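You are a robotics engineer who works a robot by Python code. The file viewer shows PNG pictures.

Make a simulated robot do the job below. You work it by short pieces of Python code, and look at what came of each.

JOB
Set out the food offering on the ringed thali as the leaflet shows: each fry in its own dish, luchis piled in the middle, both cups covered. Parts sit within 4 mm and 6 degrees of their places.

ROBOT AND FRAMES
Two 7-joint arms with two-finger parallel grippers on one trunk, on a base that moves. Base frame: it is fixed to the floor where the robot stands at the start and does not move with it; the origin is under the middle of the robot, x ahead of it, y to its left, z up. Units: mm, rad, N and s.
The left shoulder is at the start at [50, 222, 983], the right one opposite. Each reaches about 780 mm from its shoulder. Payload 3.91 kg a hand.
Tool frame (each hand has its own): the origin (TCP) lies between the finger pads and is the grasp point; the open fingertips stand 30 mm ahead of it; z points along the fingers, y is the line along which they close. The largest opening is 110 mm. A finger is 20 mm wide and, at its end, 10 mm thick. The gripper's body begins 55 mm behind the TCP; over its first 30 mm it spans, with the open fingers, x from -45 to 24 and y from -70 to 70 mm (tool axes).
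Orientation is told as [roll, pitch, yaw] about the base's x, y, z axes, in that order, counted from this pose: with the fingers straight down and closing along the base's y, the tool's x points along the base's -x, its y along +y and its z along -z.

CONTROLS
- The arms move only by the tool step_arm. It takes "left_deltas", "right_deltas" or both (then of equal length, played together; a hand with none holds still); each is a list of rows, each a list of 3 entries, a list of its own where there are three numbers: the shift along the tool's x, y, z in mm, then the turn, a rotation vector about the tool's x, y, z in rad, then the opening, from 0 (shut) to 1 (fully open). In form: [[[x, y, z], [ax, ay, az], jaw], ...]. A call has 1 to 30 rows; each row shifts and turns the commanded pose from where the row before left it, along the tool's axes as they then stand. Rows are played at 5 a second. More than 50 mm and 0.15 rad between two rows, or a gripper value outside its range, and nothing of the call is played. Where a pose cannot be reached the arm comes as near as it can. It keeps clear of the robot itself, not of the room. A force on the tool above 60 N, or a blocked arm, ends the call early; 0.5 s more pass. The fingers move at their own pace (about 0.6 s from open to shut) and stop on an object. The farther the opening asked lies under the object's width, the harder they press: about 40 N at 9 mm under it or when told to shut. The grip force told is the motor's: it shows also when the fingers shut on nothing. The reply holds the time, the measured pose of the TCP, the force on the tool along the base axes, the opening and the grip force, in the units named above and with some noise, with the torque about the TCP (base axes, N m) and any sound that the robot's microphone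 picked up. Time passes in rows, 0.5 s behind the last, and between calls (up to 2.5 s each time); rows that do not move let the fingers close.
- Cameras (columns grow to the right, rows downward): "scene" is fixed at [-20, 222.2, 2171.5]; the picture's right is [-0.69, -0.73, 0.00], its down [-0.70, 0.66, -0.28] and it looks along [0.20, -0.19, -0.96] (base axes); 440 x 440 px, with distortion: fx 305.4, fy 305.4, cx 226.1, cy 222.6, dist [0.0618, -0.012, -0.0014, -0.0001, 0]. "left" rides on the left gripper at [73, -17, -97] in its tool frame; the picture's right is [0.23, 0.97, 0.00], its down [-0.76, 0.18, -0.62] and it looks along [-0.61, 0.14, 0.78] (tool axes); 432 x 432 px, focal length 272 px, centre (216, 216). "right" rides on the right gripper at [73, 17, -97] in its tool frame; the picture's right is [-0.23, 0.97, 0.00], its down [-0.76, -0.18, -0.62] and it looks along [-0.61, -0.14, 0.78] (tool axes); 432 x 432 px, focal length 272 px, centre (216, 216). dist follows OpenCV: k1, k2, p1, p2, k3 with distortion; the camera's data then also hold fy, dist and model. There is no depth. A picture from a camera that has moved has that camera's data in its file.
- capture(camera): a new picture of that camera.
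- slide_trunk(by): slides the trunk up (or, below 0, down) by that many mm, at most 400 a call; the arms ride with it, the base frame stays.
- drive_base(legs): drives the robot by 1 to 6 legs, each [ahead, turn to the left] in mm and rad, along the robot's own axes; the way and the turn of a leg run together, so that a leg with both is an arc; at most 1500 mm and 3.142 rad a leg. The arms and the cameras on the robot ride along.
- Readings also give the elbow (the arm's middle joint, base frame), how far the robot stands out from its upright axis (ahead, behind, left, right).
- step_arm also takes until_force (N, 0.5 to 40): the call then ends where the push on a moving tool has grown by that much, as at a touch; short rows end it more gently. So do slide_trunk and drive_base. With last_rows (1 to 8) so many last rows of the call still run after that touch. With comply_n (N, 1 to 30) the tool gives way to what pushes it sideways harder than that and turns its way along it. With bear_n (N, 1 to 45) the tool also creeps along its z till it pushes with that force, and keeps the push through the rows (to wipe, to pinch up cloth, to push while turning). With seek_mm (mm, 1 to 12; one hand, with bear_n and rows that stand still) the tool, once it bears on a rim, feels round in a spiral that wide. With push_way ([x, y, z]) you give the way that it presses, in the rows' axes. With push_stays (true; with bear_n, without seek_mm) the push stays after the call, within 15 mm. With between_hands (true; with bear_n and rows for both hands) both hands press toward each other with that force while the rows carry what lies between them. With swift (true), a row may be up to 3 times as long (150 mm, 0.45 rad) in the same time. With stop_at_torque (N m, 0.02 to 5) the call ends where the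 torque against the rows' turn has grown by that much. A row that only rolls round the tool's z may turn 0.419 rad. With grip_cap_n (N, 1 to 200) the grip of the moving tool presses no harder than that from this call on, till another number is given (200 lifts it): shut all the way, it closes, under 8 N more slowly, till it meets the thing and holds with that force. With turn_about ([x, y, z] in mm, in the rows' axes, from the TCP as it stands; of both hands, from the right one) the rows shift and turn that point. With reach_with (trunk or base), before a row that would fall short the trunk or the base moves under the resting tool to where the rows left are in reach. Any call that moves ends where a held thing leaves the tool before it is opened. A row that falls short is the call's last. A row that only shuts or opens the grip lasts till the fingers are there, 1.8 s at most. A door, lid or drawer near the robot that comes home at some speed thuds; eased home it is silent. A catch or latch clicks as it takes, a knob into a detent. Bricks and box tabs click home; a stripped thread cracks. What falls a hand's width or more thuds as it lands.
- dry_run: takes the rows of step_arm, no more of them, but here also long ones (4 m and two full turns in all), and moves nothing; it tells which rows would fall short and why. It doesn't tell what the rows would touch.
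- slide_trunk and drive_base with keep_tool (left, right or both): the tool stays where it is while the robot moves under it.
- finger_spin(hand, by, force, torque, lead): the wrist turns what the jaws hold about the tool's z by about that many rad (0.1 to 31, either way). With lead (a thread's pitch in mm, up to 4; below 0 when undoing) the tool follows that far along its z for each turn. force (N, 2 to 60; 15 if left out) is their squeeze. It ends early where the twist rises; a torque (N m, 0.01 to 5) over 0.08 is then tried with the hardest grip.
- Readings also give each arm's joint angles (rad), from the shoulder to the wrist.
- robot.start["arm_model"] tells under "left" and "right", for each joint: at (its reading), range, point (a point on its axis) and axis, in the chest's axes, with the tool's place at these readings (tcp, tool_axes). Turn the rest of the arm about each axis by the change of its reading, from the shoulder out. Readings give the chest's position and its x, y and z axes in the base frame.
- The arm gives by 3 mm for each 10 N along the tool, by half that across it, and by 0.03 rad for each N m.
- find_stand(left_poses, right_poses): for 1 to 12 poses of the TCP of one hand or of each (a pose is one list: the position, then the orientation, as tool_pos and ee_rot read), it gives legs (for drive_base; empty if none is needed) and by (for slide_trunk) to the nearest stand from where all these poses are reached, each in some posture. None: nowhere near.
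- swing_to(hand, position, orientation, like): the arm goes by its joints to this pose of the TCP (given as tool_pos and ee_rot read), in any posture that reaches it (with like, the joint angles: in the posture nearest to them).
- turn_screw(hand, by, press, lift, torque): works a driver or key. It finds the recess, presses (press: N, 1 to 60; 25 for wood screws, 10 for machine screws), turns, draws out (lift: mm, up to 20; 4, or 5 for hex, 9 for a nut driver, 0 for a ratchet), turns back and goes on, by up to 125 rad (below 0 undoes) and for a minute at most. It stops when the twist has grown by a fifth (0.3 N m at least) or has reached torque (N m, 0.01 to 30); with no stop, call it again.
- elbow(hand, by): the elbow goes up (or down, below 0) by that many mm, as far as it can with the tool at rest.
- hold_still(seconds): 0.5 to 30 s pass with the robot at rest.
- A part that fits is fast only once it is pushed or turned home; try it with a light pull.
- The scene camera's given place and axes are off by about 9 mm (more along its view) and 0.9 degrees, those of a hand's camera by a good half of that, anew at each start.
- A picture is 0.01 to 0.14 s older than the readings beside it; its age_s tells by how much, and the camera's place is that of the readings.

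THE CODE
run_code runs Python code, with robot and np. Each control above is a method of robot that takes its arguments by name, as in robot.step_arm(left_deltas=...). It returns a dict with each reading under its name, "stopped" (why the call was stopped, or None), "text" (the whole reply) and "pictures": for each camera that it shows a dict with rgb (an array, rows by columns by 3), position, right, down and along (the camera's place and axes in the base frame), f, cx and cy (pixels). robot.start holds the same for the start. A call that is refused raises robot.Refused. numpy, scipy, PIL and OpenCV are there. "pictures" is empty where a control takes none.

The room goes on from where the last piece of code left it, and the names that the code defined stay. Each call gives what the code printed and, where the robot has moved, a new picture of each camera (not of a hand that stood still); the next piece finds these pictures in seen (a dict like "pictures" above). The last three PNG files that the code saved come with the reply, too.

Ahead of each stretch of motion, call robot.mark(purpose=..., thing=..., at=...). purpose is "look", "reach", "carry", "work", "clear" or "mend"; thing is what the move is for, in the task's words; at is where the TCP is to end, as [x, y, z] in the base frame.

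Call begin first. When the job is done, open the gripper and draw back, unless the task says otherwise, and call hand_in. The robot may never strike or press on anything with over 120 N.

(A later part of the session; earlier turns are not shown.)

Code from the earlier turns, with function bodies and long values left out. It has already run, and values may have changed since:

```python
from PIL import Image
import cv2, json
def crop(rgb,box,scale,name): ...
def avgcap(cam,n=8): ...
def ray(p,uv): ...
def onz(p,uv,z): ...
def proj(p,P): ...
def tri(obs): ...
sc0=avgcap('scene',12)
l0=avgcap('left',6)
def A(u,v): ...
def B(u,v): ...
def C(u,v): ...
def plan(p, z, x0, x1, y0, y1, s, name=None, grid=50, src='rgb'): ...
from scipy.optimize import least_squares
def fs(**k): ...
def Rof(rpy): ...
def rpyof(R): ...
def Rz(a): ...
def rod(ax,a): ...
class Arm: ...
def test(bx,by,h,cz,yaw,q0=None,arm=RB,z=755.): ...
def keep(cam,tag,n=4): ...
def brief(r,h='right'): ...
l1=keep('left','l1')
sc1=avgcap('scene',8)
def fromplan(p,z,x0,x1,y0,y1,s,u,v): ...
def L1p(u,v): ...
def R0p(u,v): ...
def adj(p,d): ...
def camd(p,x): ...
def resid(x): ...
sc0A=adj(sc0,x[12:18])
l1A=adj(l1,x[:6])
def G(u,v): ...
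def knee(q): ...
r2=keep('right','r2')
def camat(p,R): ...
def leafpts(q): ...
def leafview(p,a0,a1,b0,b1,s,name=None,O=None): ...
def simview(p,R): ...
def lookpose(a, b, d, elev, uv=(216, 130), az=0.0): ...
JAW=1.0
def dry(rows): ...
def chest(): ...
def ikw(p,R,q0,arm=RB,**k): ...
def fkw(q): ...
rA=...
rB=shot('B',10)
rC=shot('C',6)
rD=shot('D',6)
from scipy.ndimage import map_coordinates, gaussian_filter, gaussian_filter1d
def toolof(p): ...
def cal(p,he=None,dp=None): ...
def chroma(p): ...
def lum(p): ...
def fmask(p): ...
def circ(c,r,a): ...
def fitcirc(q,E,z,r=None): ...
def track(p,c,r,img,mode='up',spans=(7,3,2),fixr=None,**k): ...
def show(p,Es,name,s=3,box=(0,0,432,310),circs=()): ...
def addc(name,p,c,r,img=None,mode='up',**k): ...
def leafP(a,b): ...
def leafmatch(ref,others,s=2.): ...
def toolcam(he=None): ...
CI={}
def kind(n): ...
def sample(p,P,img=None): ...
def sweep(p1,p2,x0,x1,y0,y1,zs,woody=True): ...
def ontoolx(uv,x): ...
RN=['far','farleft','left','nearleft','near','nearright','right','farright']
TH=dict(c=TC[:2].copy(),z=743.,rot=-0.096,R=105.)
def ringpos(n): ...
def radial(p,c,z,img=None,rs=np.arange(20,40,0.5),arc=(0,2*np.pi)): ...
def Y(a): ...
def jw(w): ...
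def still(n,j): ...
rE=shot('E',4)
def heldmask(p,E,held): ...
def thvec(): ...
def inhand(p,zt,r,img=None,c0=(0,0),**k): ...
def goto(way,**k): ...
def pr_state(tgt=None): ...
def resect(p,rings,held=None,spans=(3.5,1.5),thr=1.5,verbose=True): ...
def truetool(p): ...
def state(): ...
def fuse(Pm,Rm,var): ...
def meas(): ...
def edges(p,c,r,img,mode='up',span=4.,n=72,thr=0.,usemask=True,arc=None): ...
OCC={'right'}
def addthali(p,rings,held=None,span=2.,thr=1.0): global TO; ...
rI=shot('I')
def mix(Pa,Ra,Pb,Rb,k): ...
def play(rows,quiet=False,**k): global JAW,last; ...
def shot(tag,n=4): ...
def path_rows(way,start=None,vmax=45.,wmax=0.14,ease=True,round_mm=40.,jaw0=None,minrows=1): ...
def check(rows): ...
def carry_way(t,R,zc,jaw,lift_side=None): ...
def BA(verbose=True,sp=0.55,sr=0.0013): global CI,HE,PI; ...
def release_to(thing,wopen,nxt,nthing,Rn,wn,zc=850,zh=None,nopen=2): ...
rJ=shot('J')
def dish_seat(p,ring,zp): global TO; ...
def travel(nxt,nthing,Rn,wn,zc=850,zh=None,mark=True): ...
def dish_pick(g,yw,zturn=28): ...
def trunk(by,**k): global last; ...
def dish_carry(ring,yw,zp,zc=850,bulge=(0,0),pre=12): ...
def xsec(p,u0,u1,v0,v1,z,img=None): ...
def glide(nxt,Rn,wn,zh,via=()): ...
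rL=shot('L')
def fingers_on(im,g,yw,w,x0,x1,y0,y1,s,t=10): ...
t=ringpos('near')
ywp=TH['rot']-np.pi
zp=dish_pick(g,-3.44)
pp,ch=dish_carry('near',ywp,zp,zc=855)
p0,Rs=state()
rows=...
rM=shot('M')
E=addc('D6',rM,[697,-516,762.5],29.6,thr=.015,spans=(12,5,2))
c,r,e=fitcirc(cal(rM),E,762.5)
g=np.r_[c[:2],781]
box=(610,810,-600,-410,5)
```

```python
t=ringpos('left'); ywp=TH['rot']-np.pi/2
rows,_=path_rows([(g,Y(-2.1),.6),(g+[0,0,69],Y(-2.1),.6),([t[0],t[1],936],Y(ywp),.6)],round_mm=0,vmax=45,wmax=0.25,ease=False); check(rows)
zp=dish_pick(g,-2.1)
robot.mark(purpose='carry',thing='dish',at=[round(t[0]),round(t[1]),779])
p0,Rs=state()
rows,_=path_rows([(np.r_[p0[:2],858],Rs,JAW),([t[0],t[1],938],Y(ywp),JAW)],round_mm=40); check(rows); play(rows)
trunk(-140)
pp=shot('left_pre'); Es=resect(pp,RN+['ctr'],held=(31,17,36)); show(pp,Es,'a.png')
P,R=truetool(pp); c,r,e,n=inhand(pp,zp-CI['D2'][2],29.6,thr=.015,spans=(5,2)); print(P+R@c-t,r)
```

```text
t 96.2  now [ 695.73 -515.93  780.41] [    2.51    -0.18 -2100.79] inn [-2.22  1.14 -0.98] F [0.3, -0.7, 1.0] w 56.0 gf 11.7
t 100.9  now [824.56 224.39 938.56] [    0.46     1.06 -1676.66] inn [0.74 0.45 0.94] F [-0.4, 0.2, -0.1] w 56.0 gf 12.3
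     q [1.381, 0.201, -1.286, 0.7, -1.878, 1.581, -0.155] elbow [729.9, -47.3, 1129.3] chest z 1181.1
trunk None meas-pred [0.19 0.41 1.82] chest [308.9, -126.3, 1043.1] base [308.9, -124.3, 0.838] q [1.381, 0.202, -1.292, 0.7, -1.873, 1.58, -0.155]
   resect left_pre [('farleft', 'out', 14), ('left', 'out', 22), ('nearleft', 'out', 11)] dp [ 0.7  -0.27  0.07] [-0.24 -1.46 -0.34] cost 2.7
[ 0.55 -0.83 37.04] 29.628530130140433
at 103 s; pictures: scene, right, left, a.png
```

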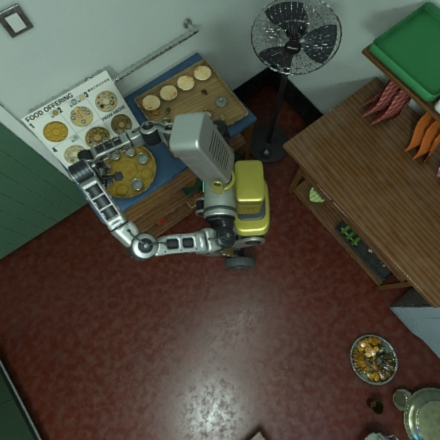

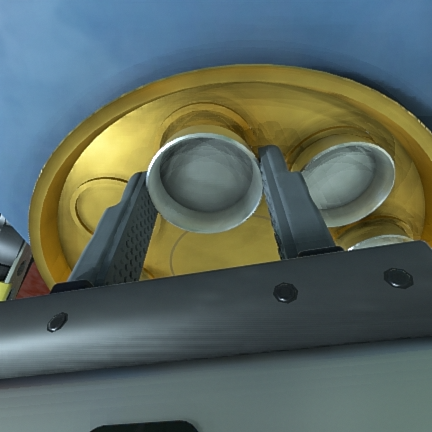

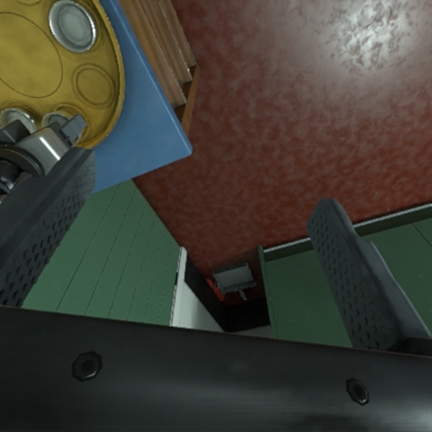

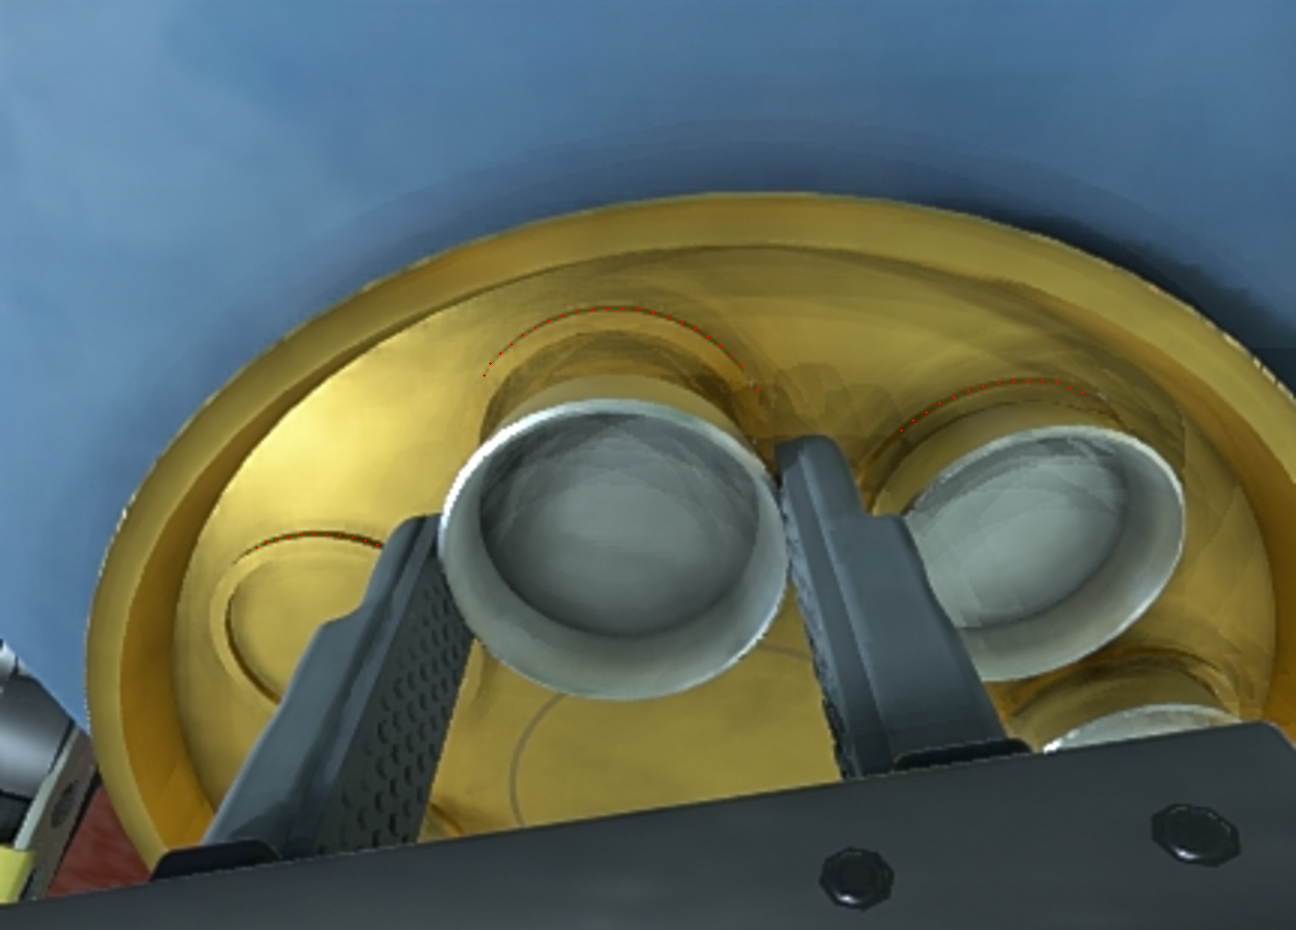

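```python
d=dish_seat(pp,'left',zp)
def outline(p,c,r,span=7):
    return track(p,c,r,np.log(lum(p)+10),'down',spans=(span+3,span),thr=0.03,n=90)
LU={'L1':[1022,-226],'L2':[1005,-334],'L3':[990,-441],'L4':[975,-548]}
LE={}
for n,ps in (('L1',(r2,rC)),('L2',(rC,rD,rE)),('L3',(rD,rI)),('L4',(rI,rJ))):
    LE[n]=[]
    for p in ps:
        E,c,r,e=outline(p,LU[n]+[755],48); print(n,p['tag'],len(E),c,'r %.1f e %.2f'%(r,e))
        if len(E)>8: LE[n].append((p,E))
    def f(x): return np.concatenate([np.linalg.norm(onz(cal(p),E,x[2])[:,:2]-x[:2],axis=1)-x[3] for p,E in LE[n]])
    s=least_squares(f,LU[n]+[755,48],loss='soft_l1',f_scale=0.5); print('   ->',s.x,np.std(s.fun)); LU[n]=list(s.x)
crop(rE['rgb'],(300,0,432,240),4,'a.png'); crop(rI['rgb'],(280,30,432,260),4,'b.png')
leafview(rA,160,250,160,250,10,'c.png')
```

```text
dish-ring [ 0.55 -0.83 37.04] in hand [-1.01 -0.52 17.83] r 29.63 n 48
t 105.2 STOPPED: stopped in row 5 (right hand): the force on the tool changed by as much as was asked; the commanded pose now lies on the row's line, as far along as the tool got now [825.07 225.15 778.94] [    3.12     4.13 -1680.01] inn [ 1.18 -0.2   0.78] F [-0.4, 0.0, 1.2] w 55.7 gf 11.9
    ["stopped in row 5 (right hand): the force on the tool changed by as much as was asked; the commanded pose now lies on the row's line, as far along as the tool got"]
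   seated: dish-ring [ 0.45  0.02 16.63] in hand moved [-0.14  0.02  0.  ] r 29.75
L1 r2 70 [1027.75 -223.97  755.  ] r 47.9 e 0.52
L1 C 54 [1024.29 -225.6   755.  ] r 47.6 e 0.48
   -> [1021.17 -221.14  762.76   46.73] 0.6972851265508813
L2 C 52 [1007.34 -334.91  755.  ] r 47.3 e 0.36
L2 D 46 [1010.26 -331.    755.  ] r 49.4 e 0.44
L2 E 17 [1012.6 -332.8  755. ] r 50.9 e 0.21
   -> [1005.56 -329.91  760.99   46.65] 0.8755595978355644
L3 D 18 [ 989.05 -449.62  755.  ] r 53.0 e 0.14
L3 I 34 [ 991.42 -443.47  755.  ] r 48.8 e 0.22
   -> [ 988.95 -439.81  761.64   47.19] 0.6079858454596951
L4 I 0 [ 975. -548.  755.] r 48.0 e 9.00
L4 J 38 [ 976.48 -547.87  755.  ] r 48.7 e 0.21
   -> [ 887.62 -479.12  936.21    0.  ] 3.1587940475881786e-07
at 105 s; pictures: scene, right, a.png, b.png, c.png
```

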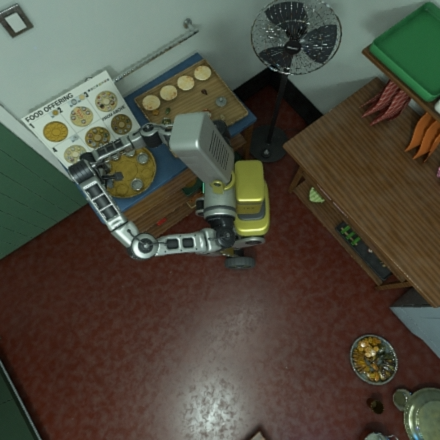

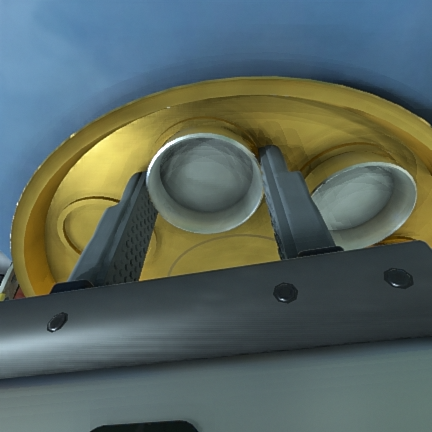

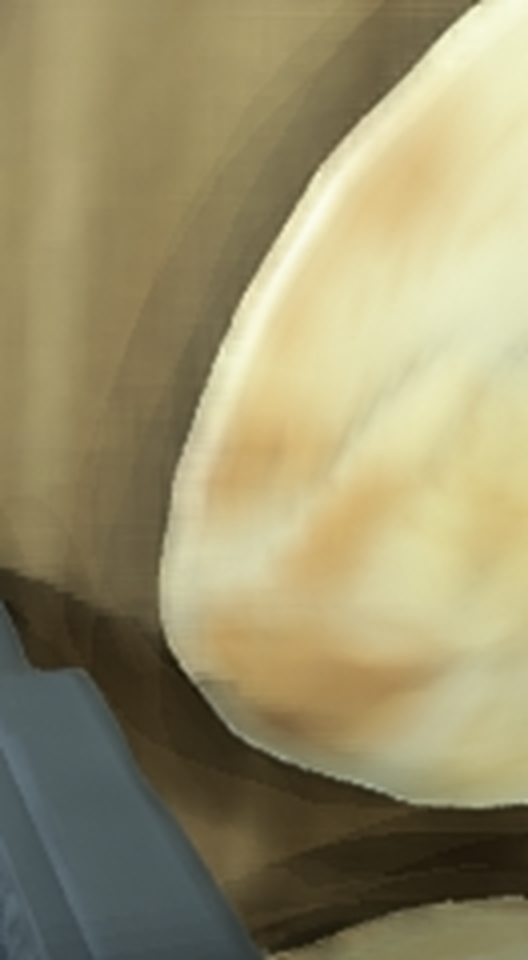

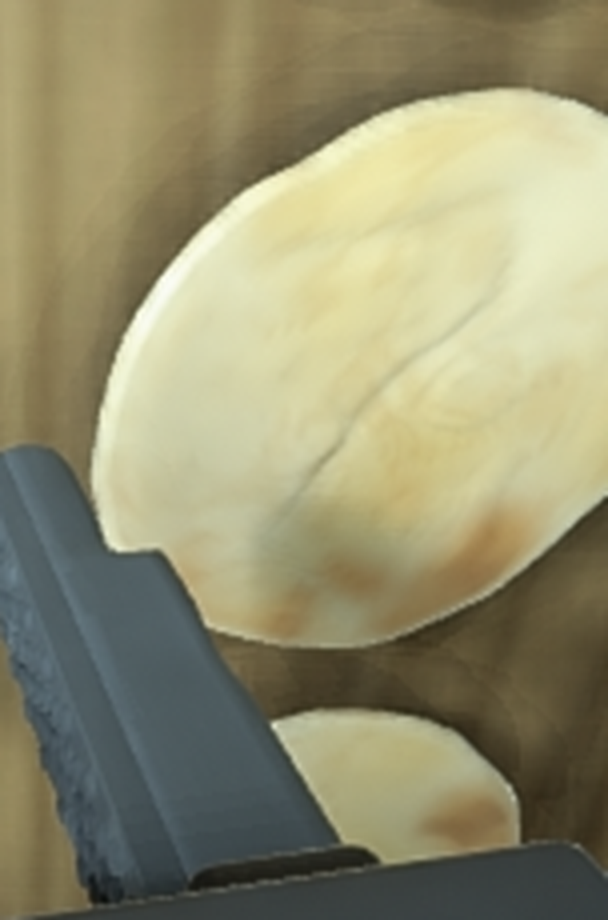

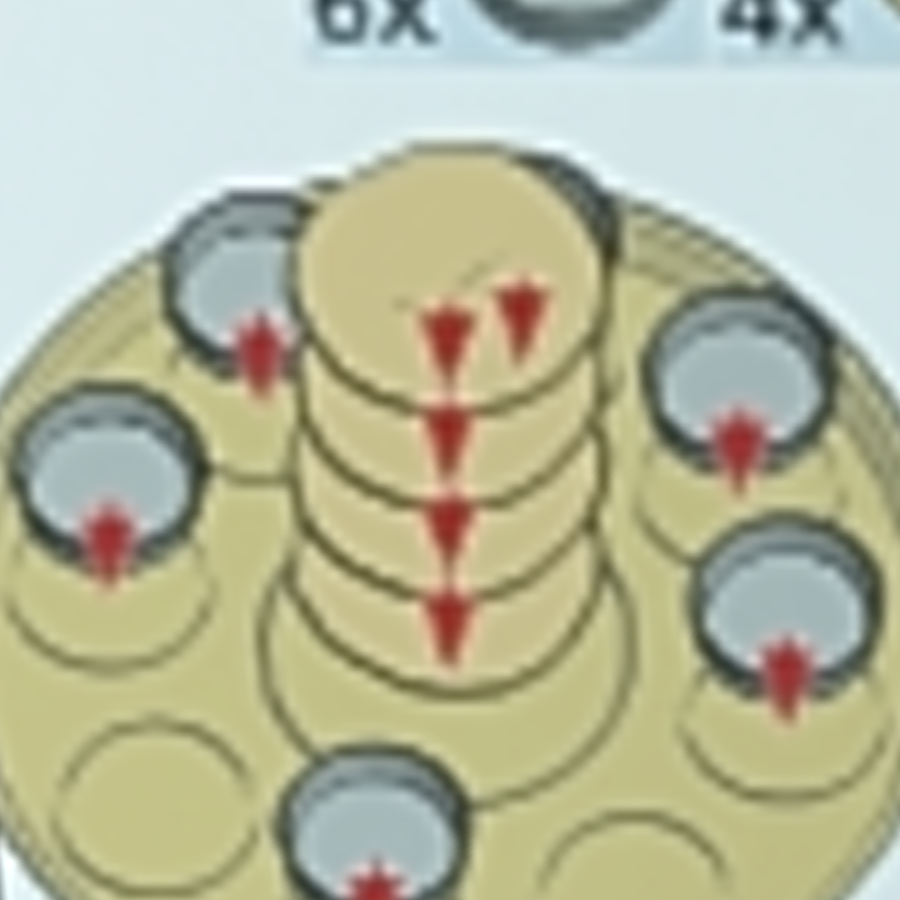

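```python
def sweep2(p1,p2,c,rad,zs,hp=5):
    xx,yy=np.meshgrid(np.arange(-rad-8,rad+8.1,.7),np.arange(-rad-8,rad+8.1,.7),indexing='ij'); m=(xx**2+yy**2<rad**2); out=[]
    for z in zs:
        P=np.stack([xx.ravel()+c[0],yy.ravel()+c[1],np.full(xx.size,z)],1); f=[];ok=m.copy()
        for p in(p1,p2):
            ch=[]
            for img in(np.log(p['rgbf'][...,2]+5),np.log(lum(p)+5)):
                v,o=sample(p,P,img); v=v.reshape(xx.shape); ch.append(gaussian_filter(v,1.2)-gaussian_filter(v,hp))
            ok&=o.reshape(xx.shape); f.append(ch)
        out.append(np.corrcoef(f[0][0][ok],f[1][0][ok])[0,1] if ok.sum()>50 else 0)
    j=np.argmax(out); return zs[j],round(out[j],2)
zs=np.arange(742,785,1.)
for n,p1,p2 in(('L1',r2,rC),('L2',rC,rD),('L2',rD,rE),('L3',rD,rI)):
    c=np.array(LU[n][:2]); print(n,p1['tag'],p2['tag'],[((dx,dy),sweep2(p1,p2,c+[dx,dy],13,zs)) for dx,dy in((0,0),(-25,0),(0,-25),(-18,-18),(20,0),(-18,18))])
leafview(rB,160,250,15,105,11,'a.png')
Image.fromarray(np.hstack([plan(cal(p),761,LU[n][0]-60,LU[n][0]+60,LU[n][1]-60,LU[n][1]+60,3.5,None,0) for p,n in((r2,'L1'),(rC,'L1'),(rC,'L2'))])).save('b.png')
leafview(rA,165,255,15,105,11,'c.png')
```

```text
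L1 r2 C [((0, 0), (np.float64(765.0), np.float64(0.75))), ((-25, 0), (np.float64(767.0), np.float64(0.99))), ((0, -25), (np.float64(767.0), np.float64(0.96))), ((-18, -18), (np.float64(766.0), np.float64(0.97))), ((20, 0), (np.float64(783.0), np.float64(0.45))), ((-18, 18), (np.float64(766.0), np.float64(0.96)))]
L2 C D [((0, 0), (np.float64(766.0), np.float64(0.92))), ((-25, 0), (np.float64(765.0), np.float64(0.99))), ((0, -25), (np.float64(765.0), np.float64(0.99))), ((-18, -18), (np.float64(766.0), np.float64(0.98))), ((20, 0), (np.float64(766.0), np.float64(0.94))), ((-18, 18), (np.float64(765.0), np.float64(0.98)))]
L2 D E [((0, 0), (np.float64(762.0), np.float64(0.97))), ((-25, 0), (np.float64(765.0), np.float64(0.99))), ((0, -25), (np.float64(765.0), np.float64(0.93))), ((-18, -18), (np.float64(764.0), np.float64(0.95))), ((20, 0), (np.float64(742.0), 0)), ((-18, 18), (np.float64(765.0), np.float64(0.98)))]
L3 D I [((0, 0), (np.float64(742.0), 0)), ((-25, 0), (np.float64(742.0), 0)), ((0, -25), (np.float64(742.0), 0)), ((-18, -18), (np.float64(742.0), 0)), ((20, 0), (np.float64(742.0), 0)), ((-18, 18), (np.float64(742.0), 0))]
at 105 s; pictures: a.png, b.png, c.png
```

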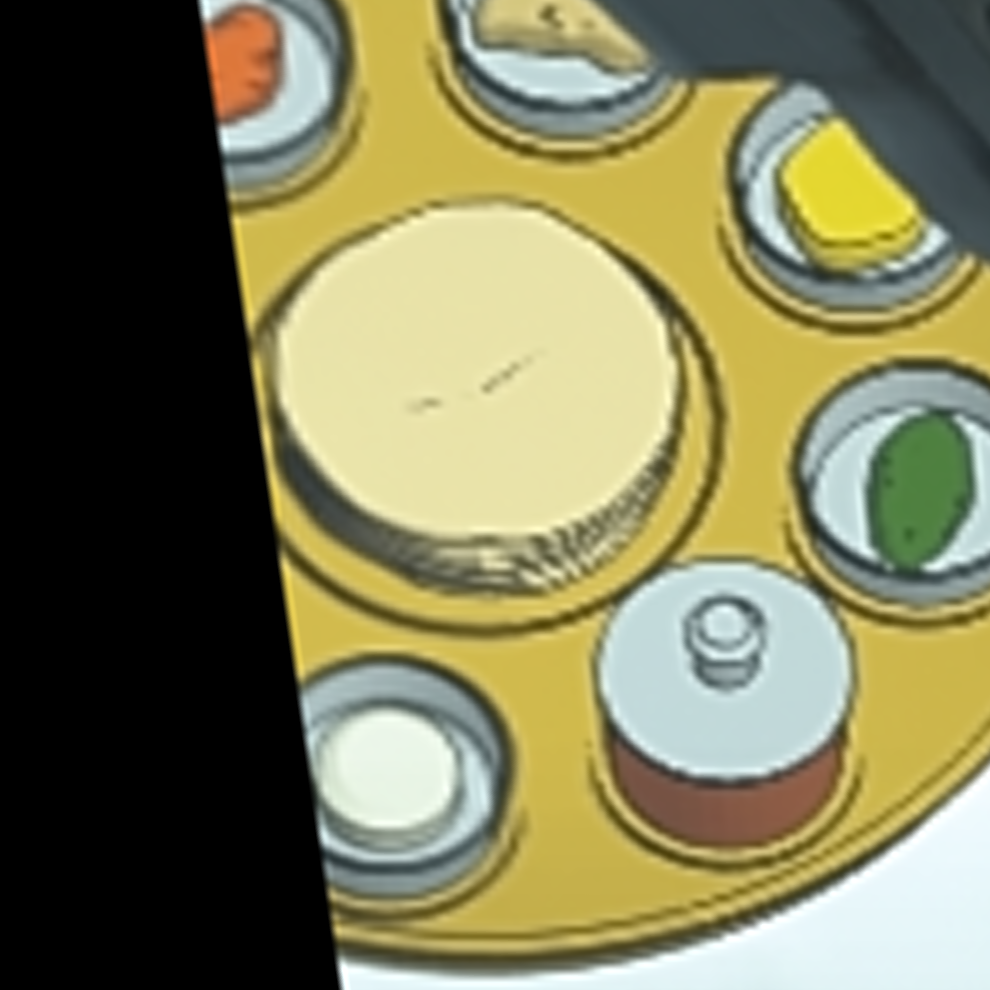

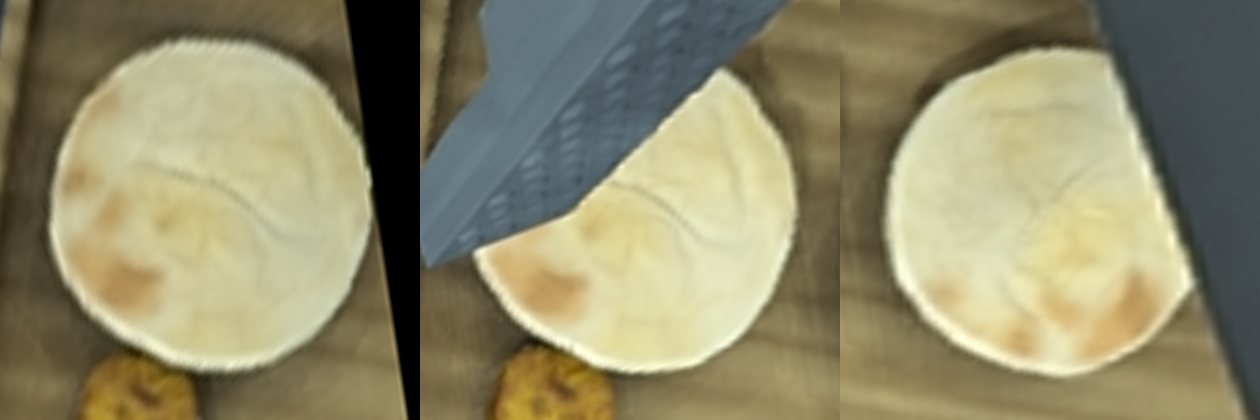

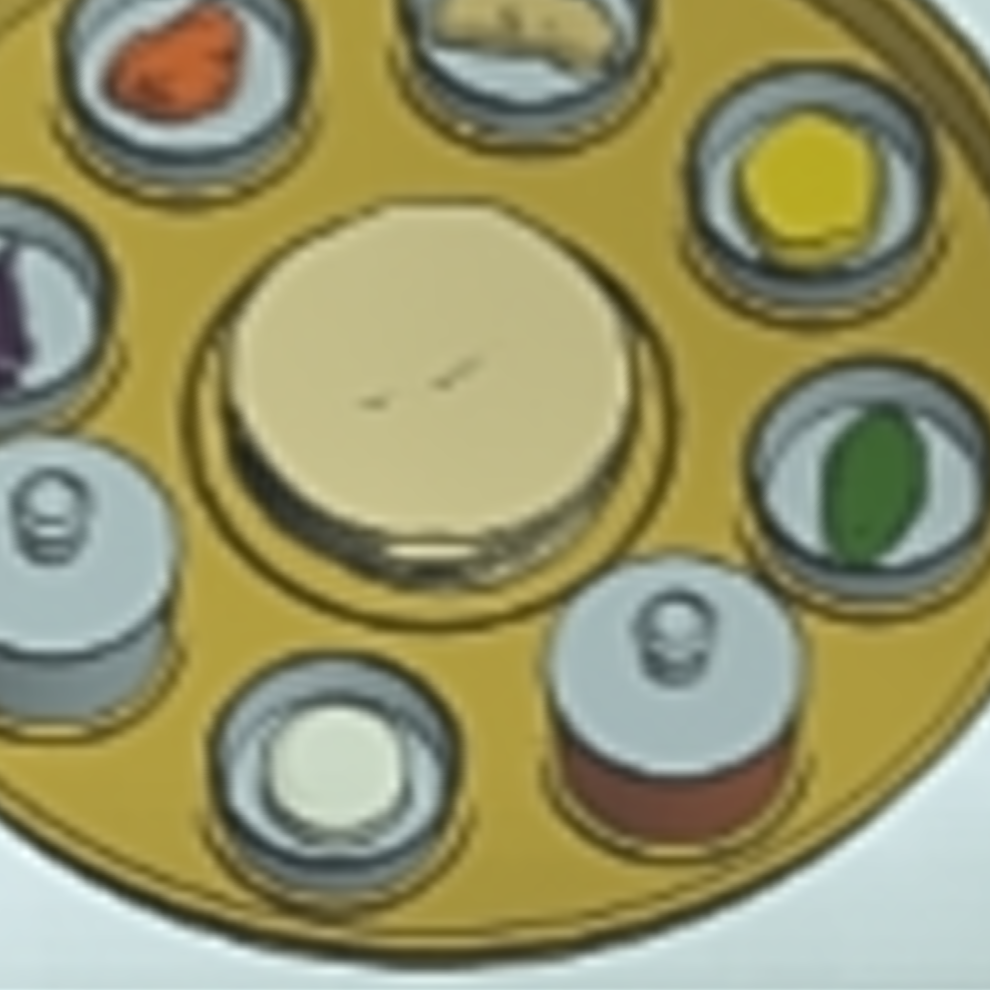

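```python
def gam(p,g=0.6): return (255*(p['rgbf']/255)**g).astype(np.uint8)
a=Image.fromarray(gam(rB)).crop((0,40,100,170)).resize((600,780),Image.LANCZOS).rotate(180); b=Image.fromarray(gam(rA)).crop((0,0,100,130)).resize((600,780),Image.LANCZOS).rotate(180)
Image.fromarray(np.hstack([np.array(a),np.array(b)])).save('a.png')
Image.fromarray(gam(l0)).crop((0,255,90,325)).resize((900,700),Image.LANCZOS).rotate(180).save('b.png')
Image.fromarray(gam(l1)).crop((105,205,335,300)).resize((1380,570),Image.LANCZOS).rotate(180).save('c.png')
```

```text
at 105 s; pictures: a.png, b.png, c.png
```

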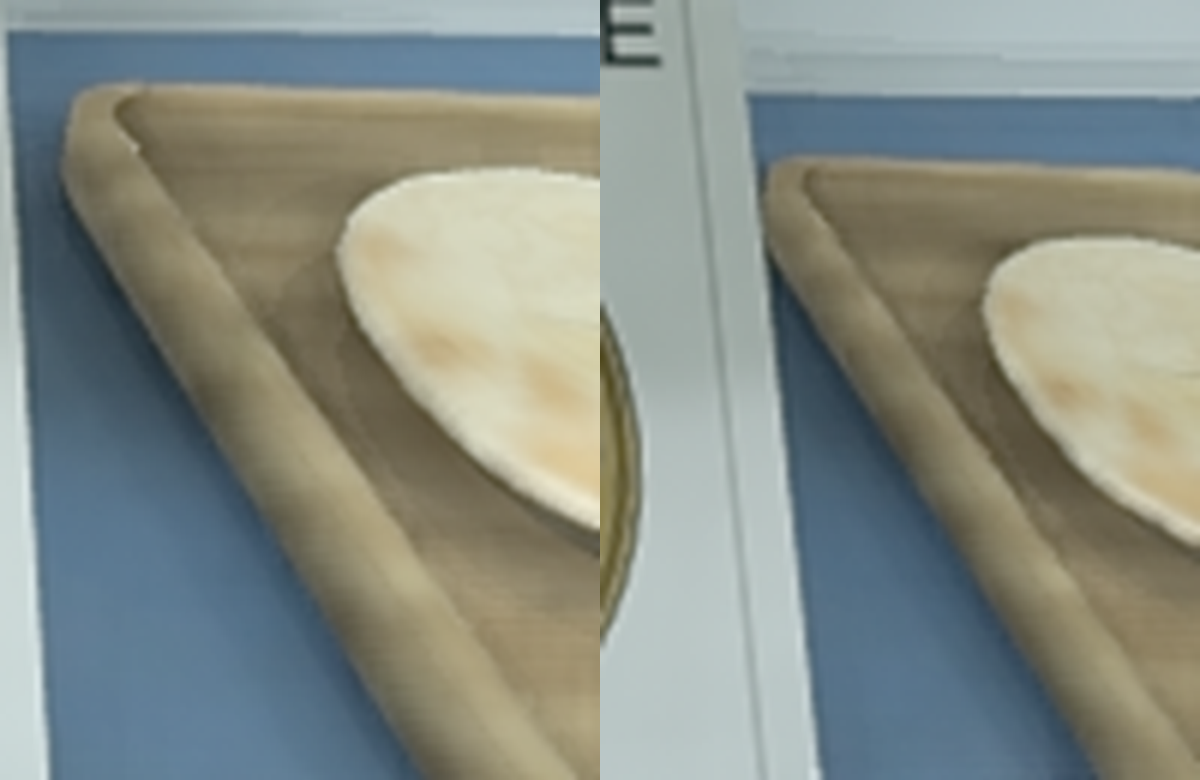

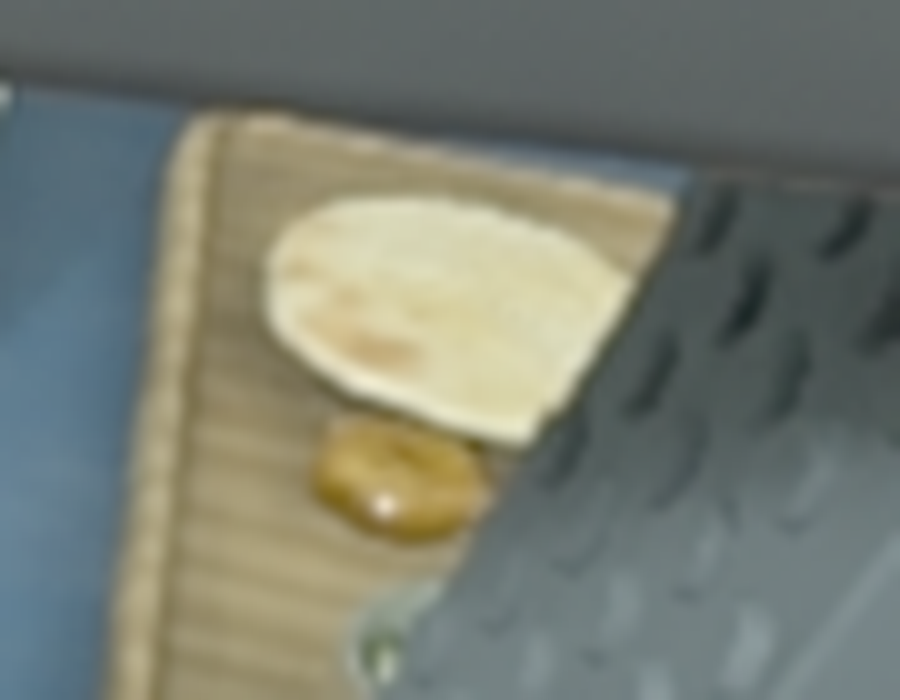

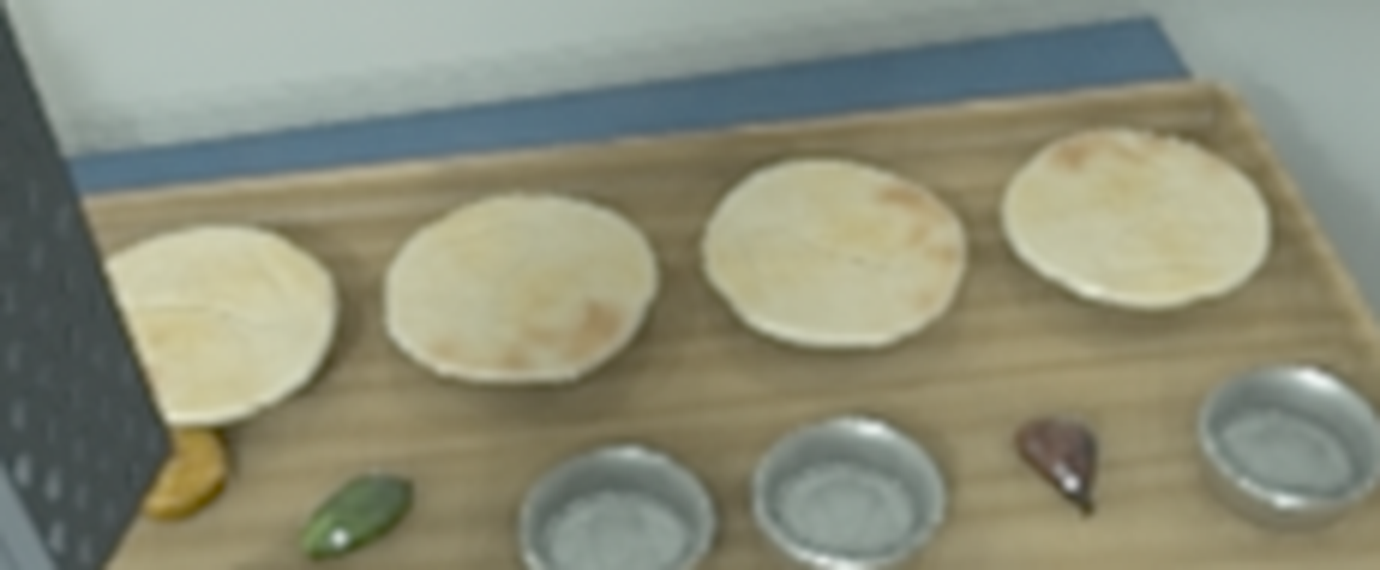

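```python
nU=np.array([np.cos(-0.098),np.sin(-0.098),0]); nV=np.array([-nU[1],nU[0],0])
def uz(q,uv):
    d=ray(q,uv)[0]; return np.array([q['position']@nU,q['position'][2]]),np.array([d@nU,d[2]])
def inter(obs):
    A=np.zeros((2,2));b=np.zeros(2)
    for o,d in obs: d=d/np.linalg.norm(d); M=np.eye(2)-np.outer(d,d); A+=M;b+=M@o
    return np.linalg.solve(A,b)
print('rail',inter([uz(cal(rA),(30,207)),uz(sc0A,(150,57)),uz(l1A,(325,342))]),inter([uz(cal(rA),(30,207)),uz(sc0A,(150,57))]))
print('wall/table back',inter([uz(cal(rA),(30,114)),uz(cal(rB),(40,164.5))]),onz(cal(rA),(30,114),740)@nU,onz(cal(rB),(40,164.5),740)@nU)
for n in('L1','L2','L3'): print(n,np.r_[LU[n][:2],0]@nU)
print('back rim outer',[onz(cal(rA),(30,101.5),z) for z in(758,762)],[onz(cal(rB),(40,154),z) for z in(758,762)])
Image.fromarray(rA['rgb']).crop((0,60,110,240)).resize((550,900),Image.LANCZOS).save('a.png')
crop(sc0['rgb'],(100,5,215,100),9,'b.png')
plan(cal(rC),760,900,1130,-420,-100,3.5,'c.png',25)
```

```text
rail [1129.87  916.72] [1130.15  916.23]
wall/table back [1162.8   744.01] 1168.2720765626636 1169.3679758071821
L1 1037.907628069611
L2 1033.017794372919
L3 1027.2383877757172
back rim outer [array([1097.06, -232.14,  758.  ]), array([1092.47, -227.59,  762.  ])] [array([1099.95, -227.11,  758.  ]), array([1094.39, -222.  ,  762.  ])]
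at 105 s; pictures: a.png, b.png, c.png
```

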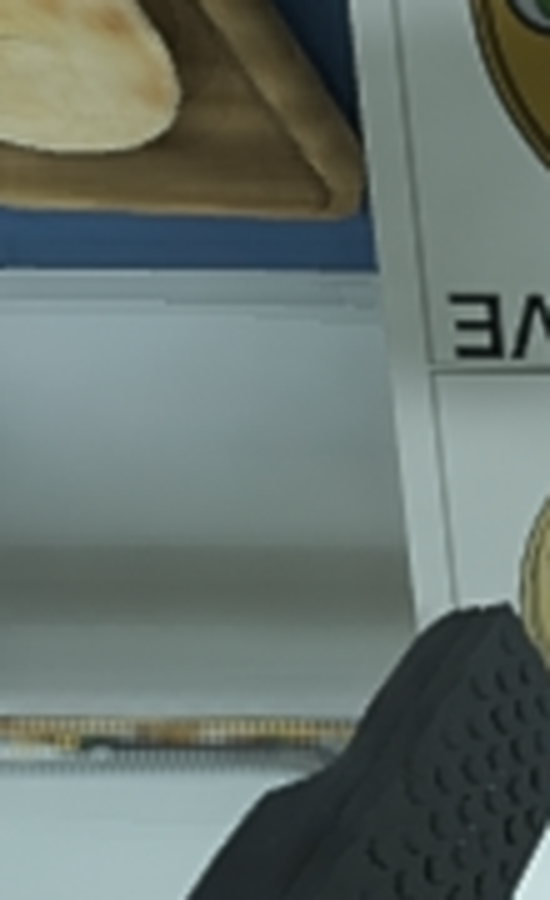

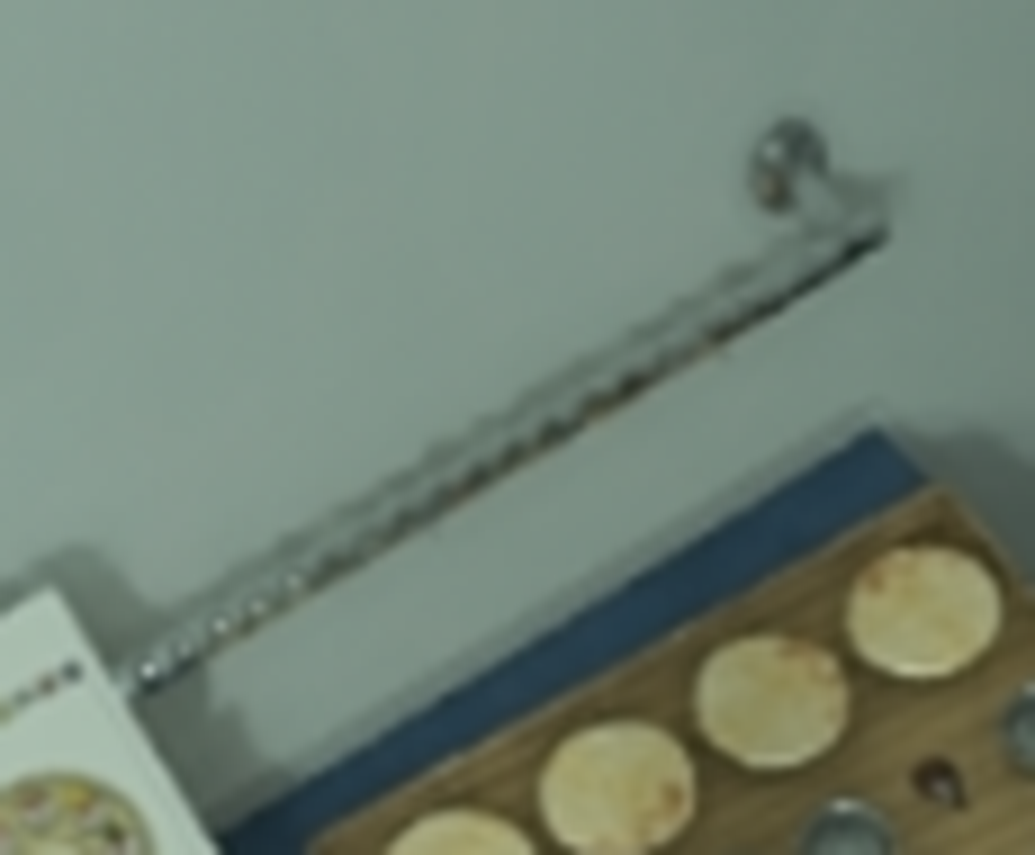

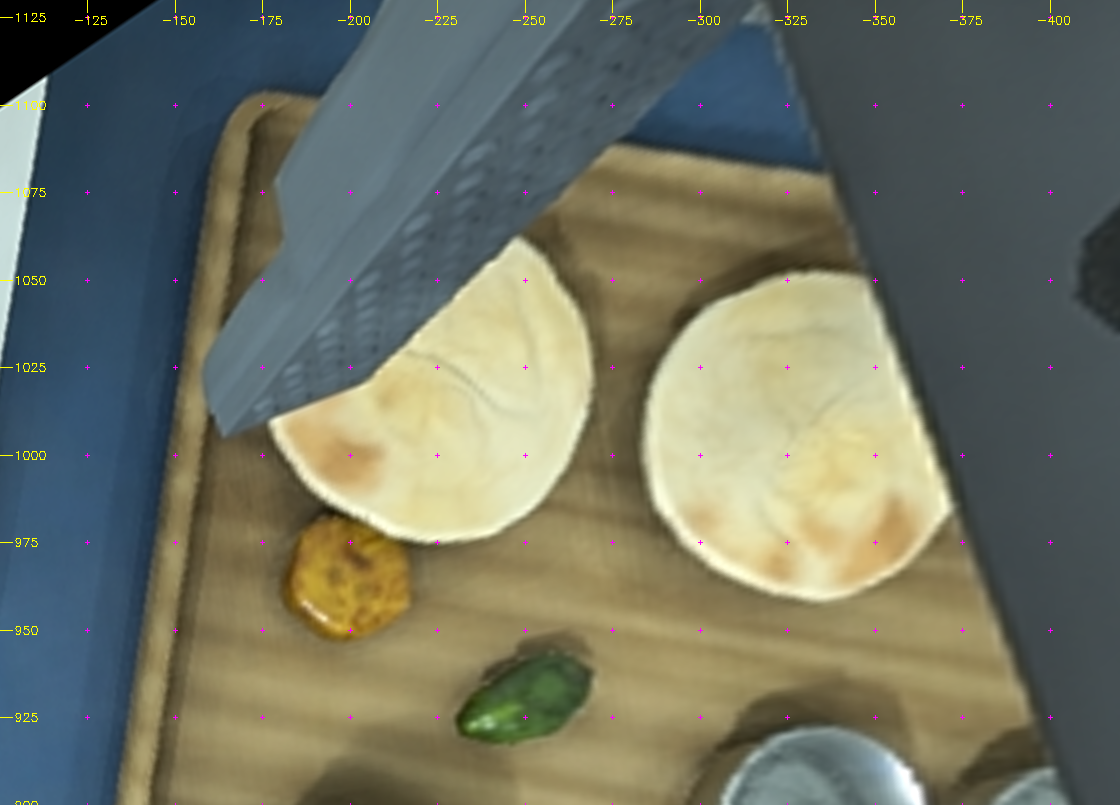

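```python
ln=avgcap('left',6); sn=avgcap('scene',8)
Image.fromarray(gam(ln,0.7)).crop((0,60,130,230)).resize((780,1020),Image.LANCZOS).save('a.png')
crop(gam(sc0,0.6),(225,95,295,165),12,'b.png')
crop(gam(sc1,0.6),(260,55,330,125),12,'c.png')
```

```text
at 105 s; pictures: a.png, b.png, c.png
```

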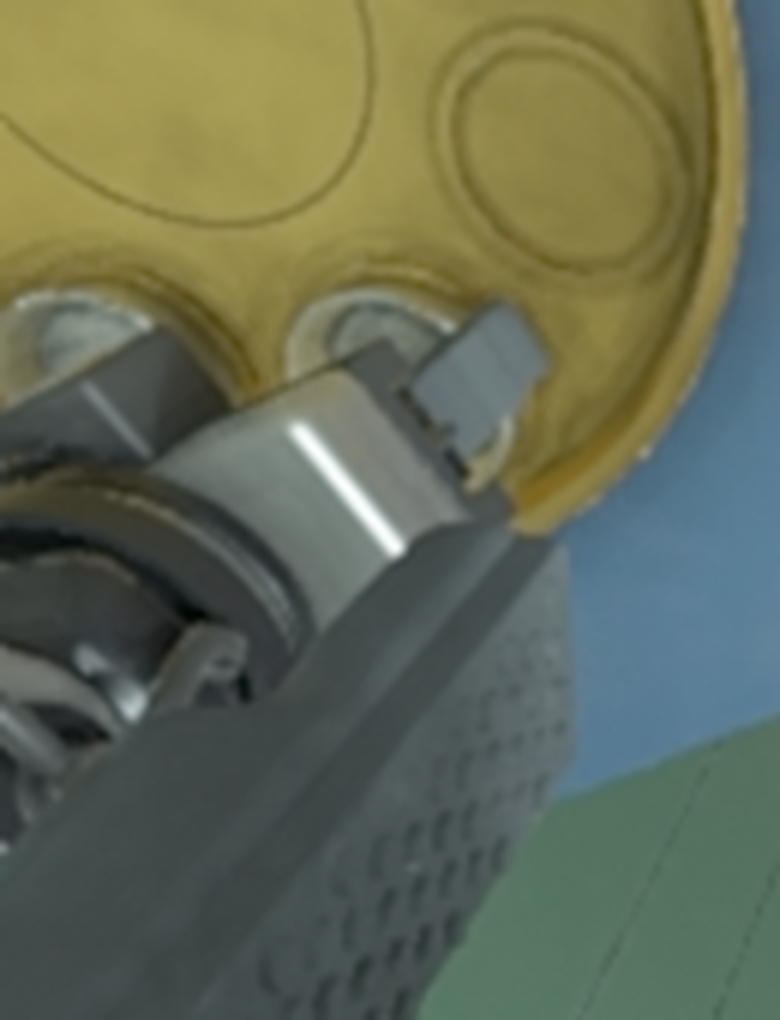

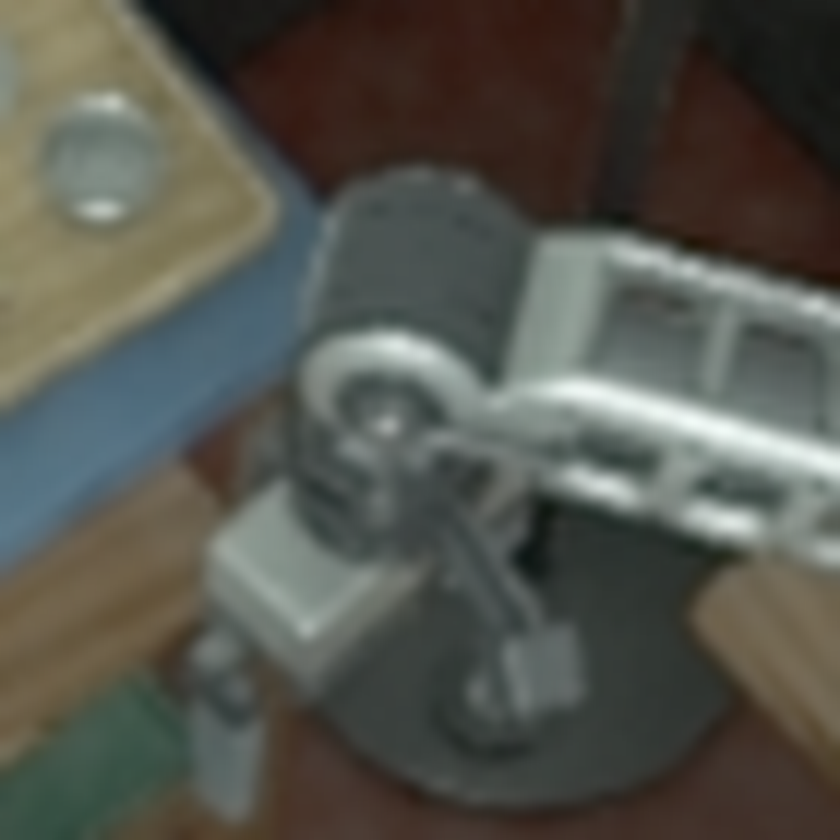

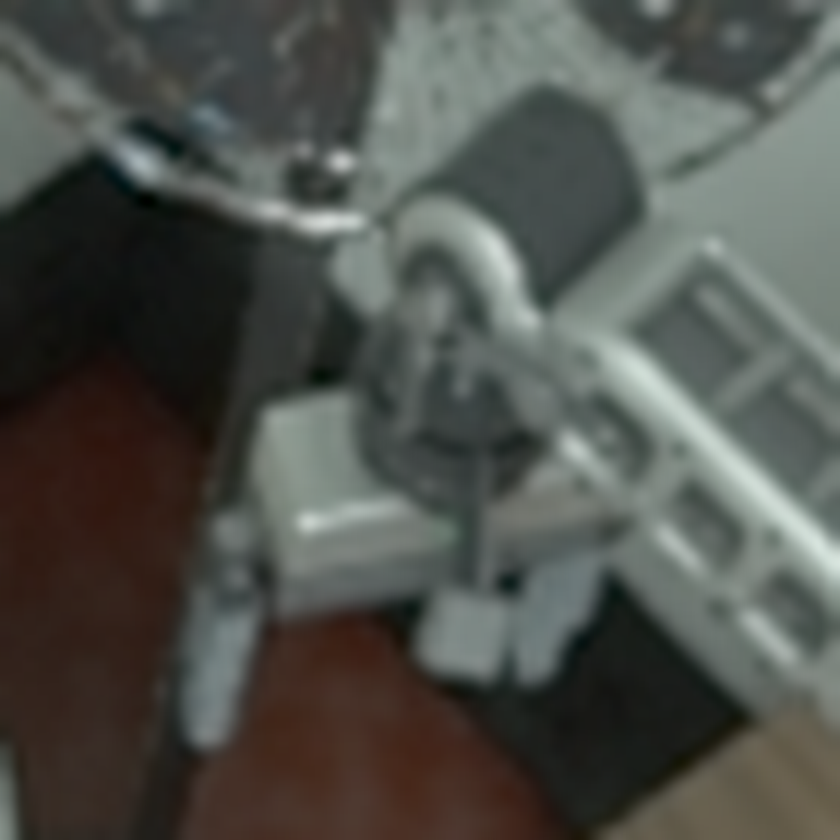

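```python
OCC.add('left'); LU['L4']=[973,-544.5,761.5,46.7]
p0,Rs=state(); ywL=-1.135; g=np.array([1021.2,-221.1,787.])
robot.mark(purpose='clear',thing='dish',at=np.round(p0+[0,0,70]).tolist())
play(still(2,jw(68)),quiet=True)
p0,Rs=state()
rows,ps=path_rows([(np.r_[p0[:2],850],Rs,JAW),([895,-150,856],Y(-1.25),1),(np.r_[g[:2]+[-10,0],838],Y(ywL),1)],round_mm=45); check(rows)
print(np.array([p for p,_ in ps])[::2])
robot.mark(purpose='reach',thing='luchi',at=np.round(g).tolist())
play(rows)
rN=shot('N')
E,c,r,e=outline(rN,[1021.2,-221.1,762],46.5,span=4); print(len(E),c,r,e)
show(rN,[E],'a.png')
box=(930,1110,-310,-130,5)
Image.fromarray(fingers_on(plan(cal(rN),760,*box,None,25),c,ywL,108,*box)).save('b.png')
```

```text
t 106.0  now [825.12 225.09 778.95] [    3.08     4.08 -1680.06] inn [ 0.09 -0.11  0.01] F [0.1, -0.9, -0.5] w 67.9 gf 0.0
[[ 825.07  225.15  790.89]
 [ 828.71  205.6   849.38]
 [ 844.03  123.43  851.63]
 [ 859.36   41.2   852.94]
 [ 874.69  -41.03  854.26]
 [ 890.17 -123.22  855.54]
 [ 945.48 -180.89  848.18]
 [ 995.53 -211.51  840.43]
 [1011.2  -221.1   838.  ]]
t 109.9  now [1012.02 -220.27  838.93] [   -3.22    -4.58 -1132.44] inn [1.37 1.39 1.55] F [0.3, -0.7, -0.2] w 109.8 gf 0.0
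     q [1.192, 1.367, -1.133, 1.189, -1.67, 1.609, -1.37] elbow [771.2, -375.9, 1021.4] chest z 1043.0
90 [1020.14 -221.32  762.  ] 46.32756612018345 0.41636908684542107
at 110 s; pictures: scene, right, a.png, b.png
```

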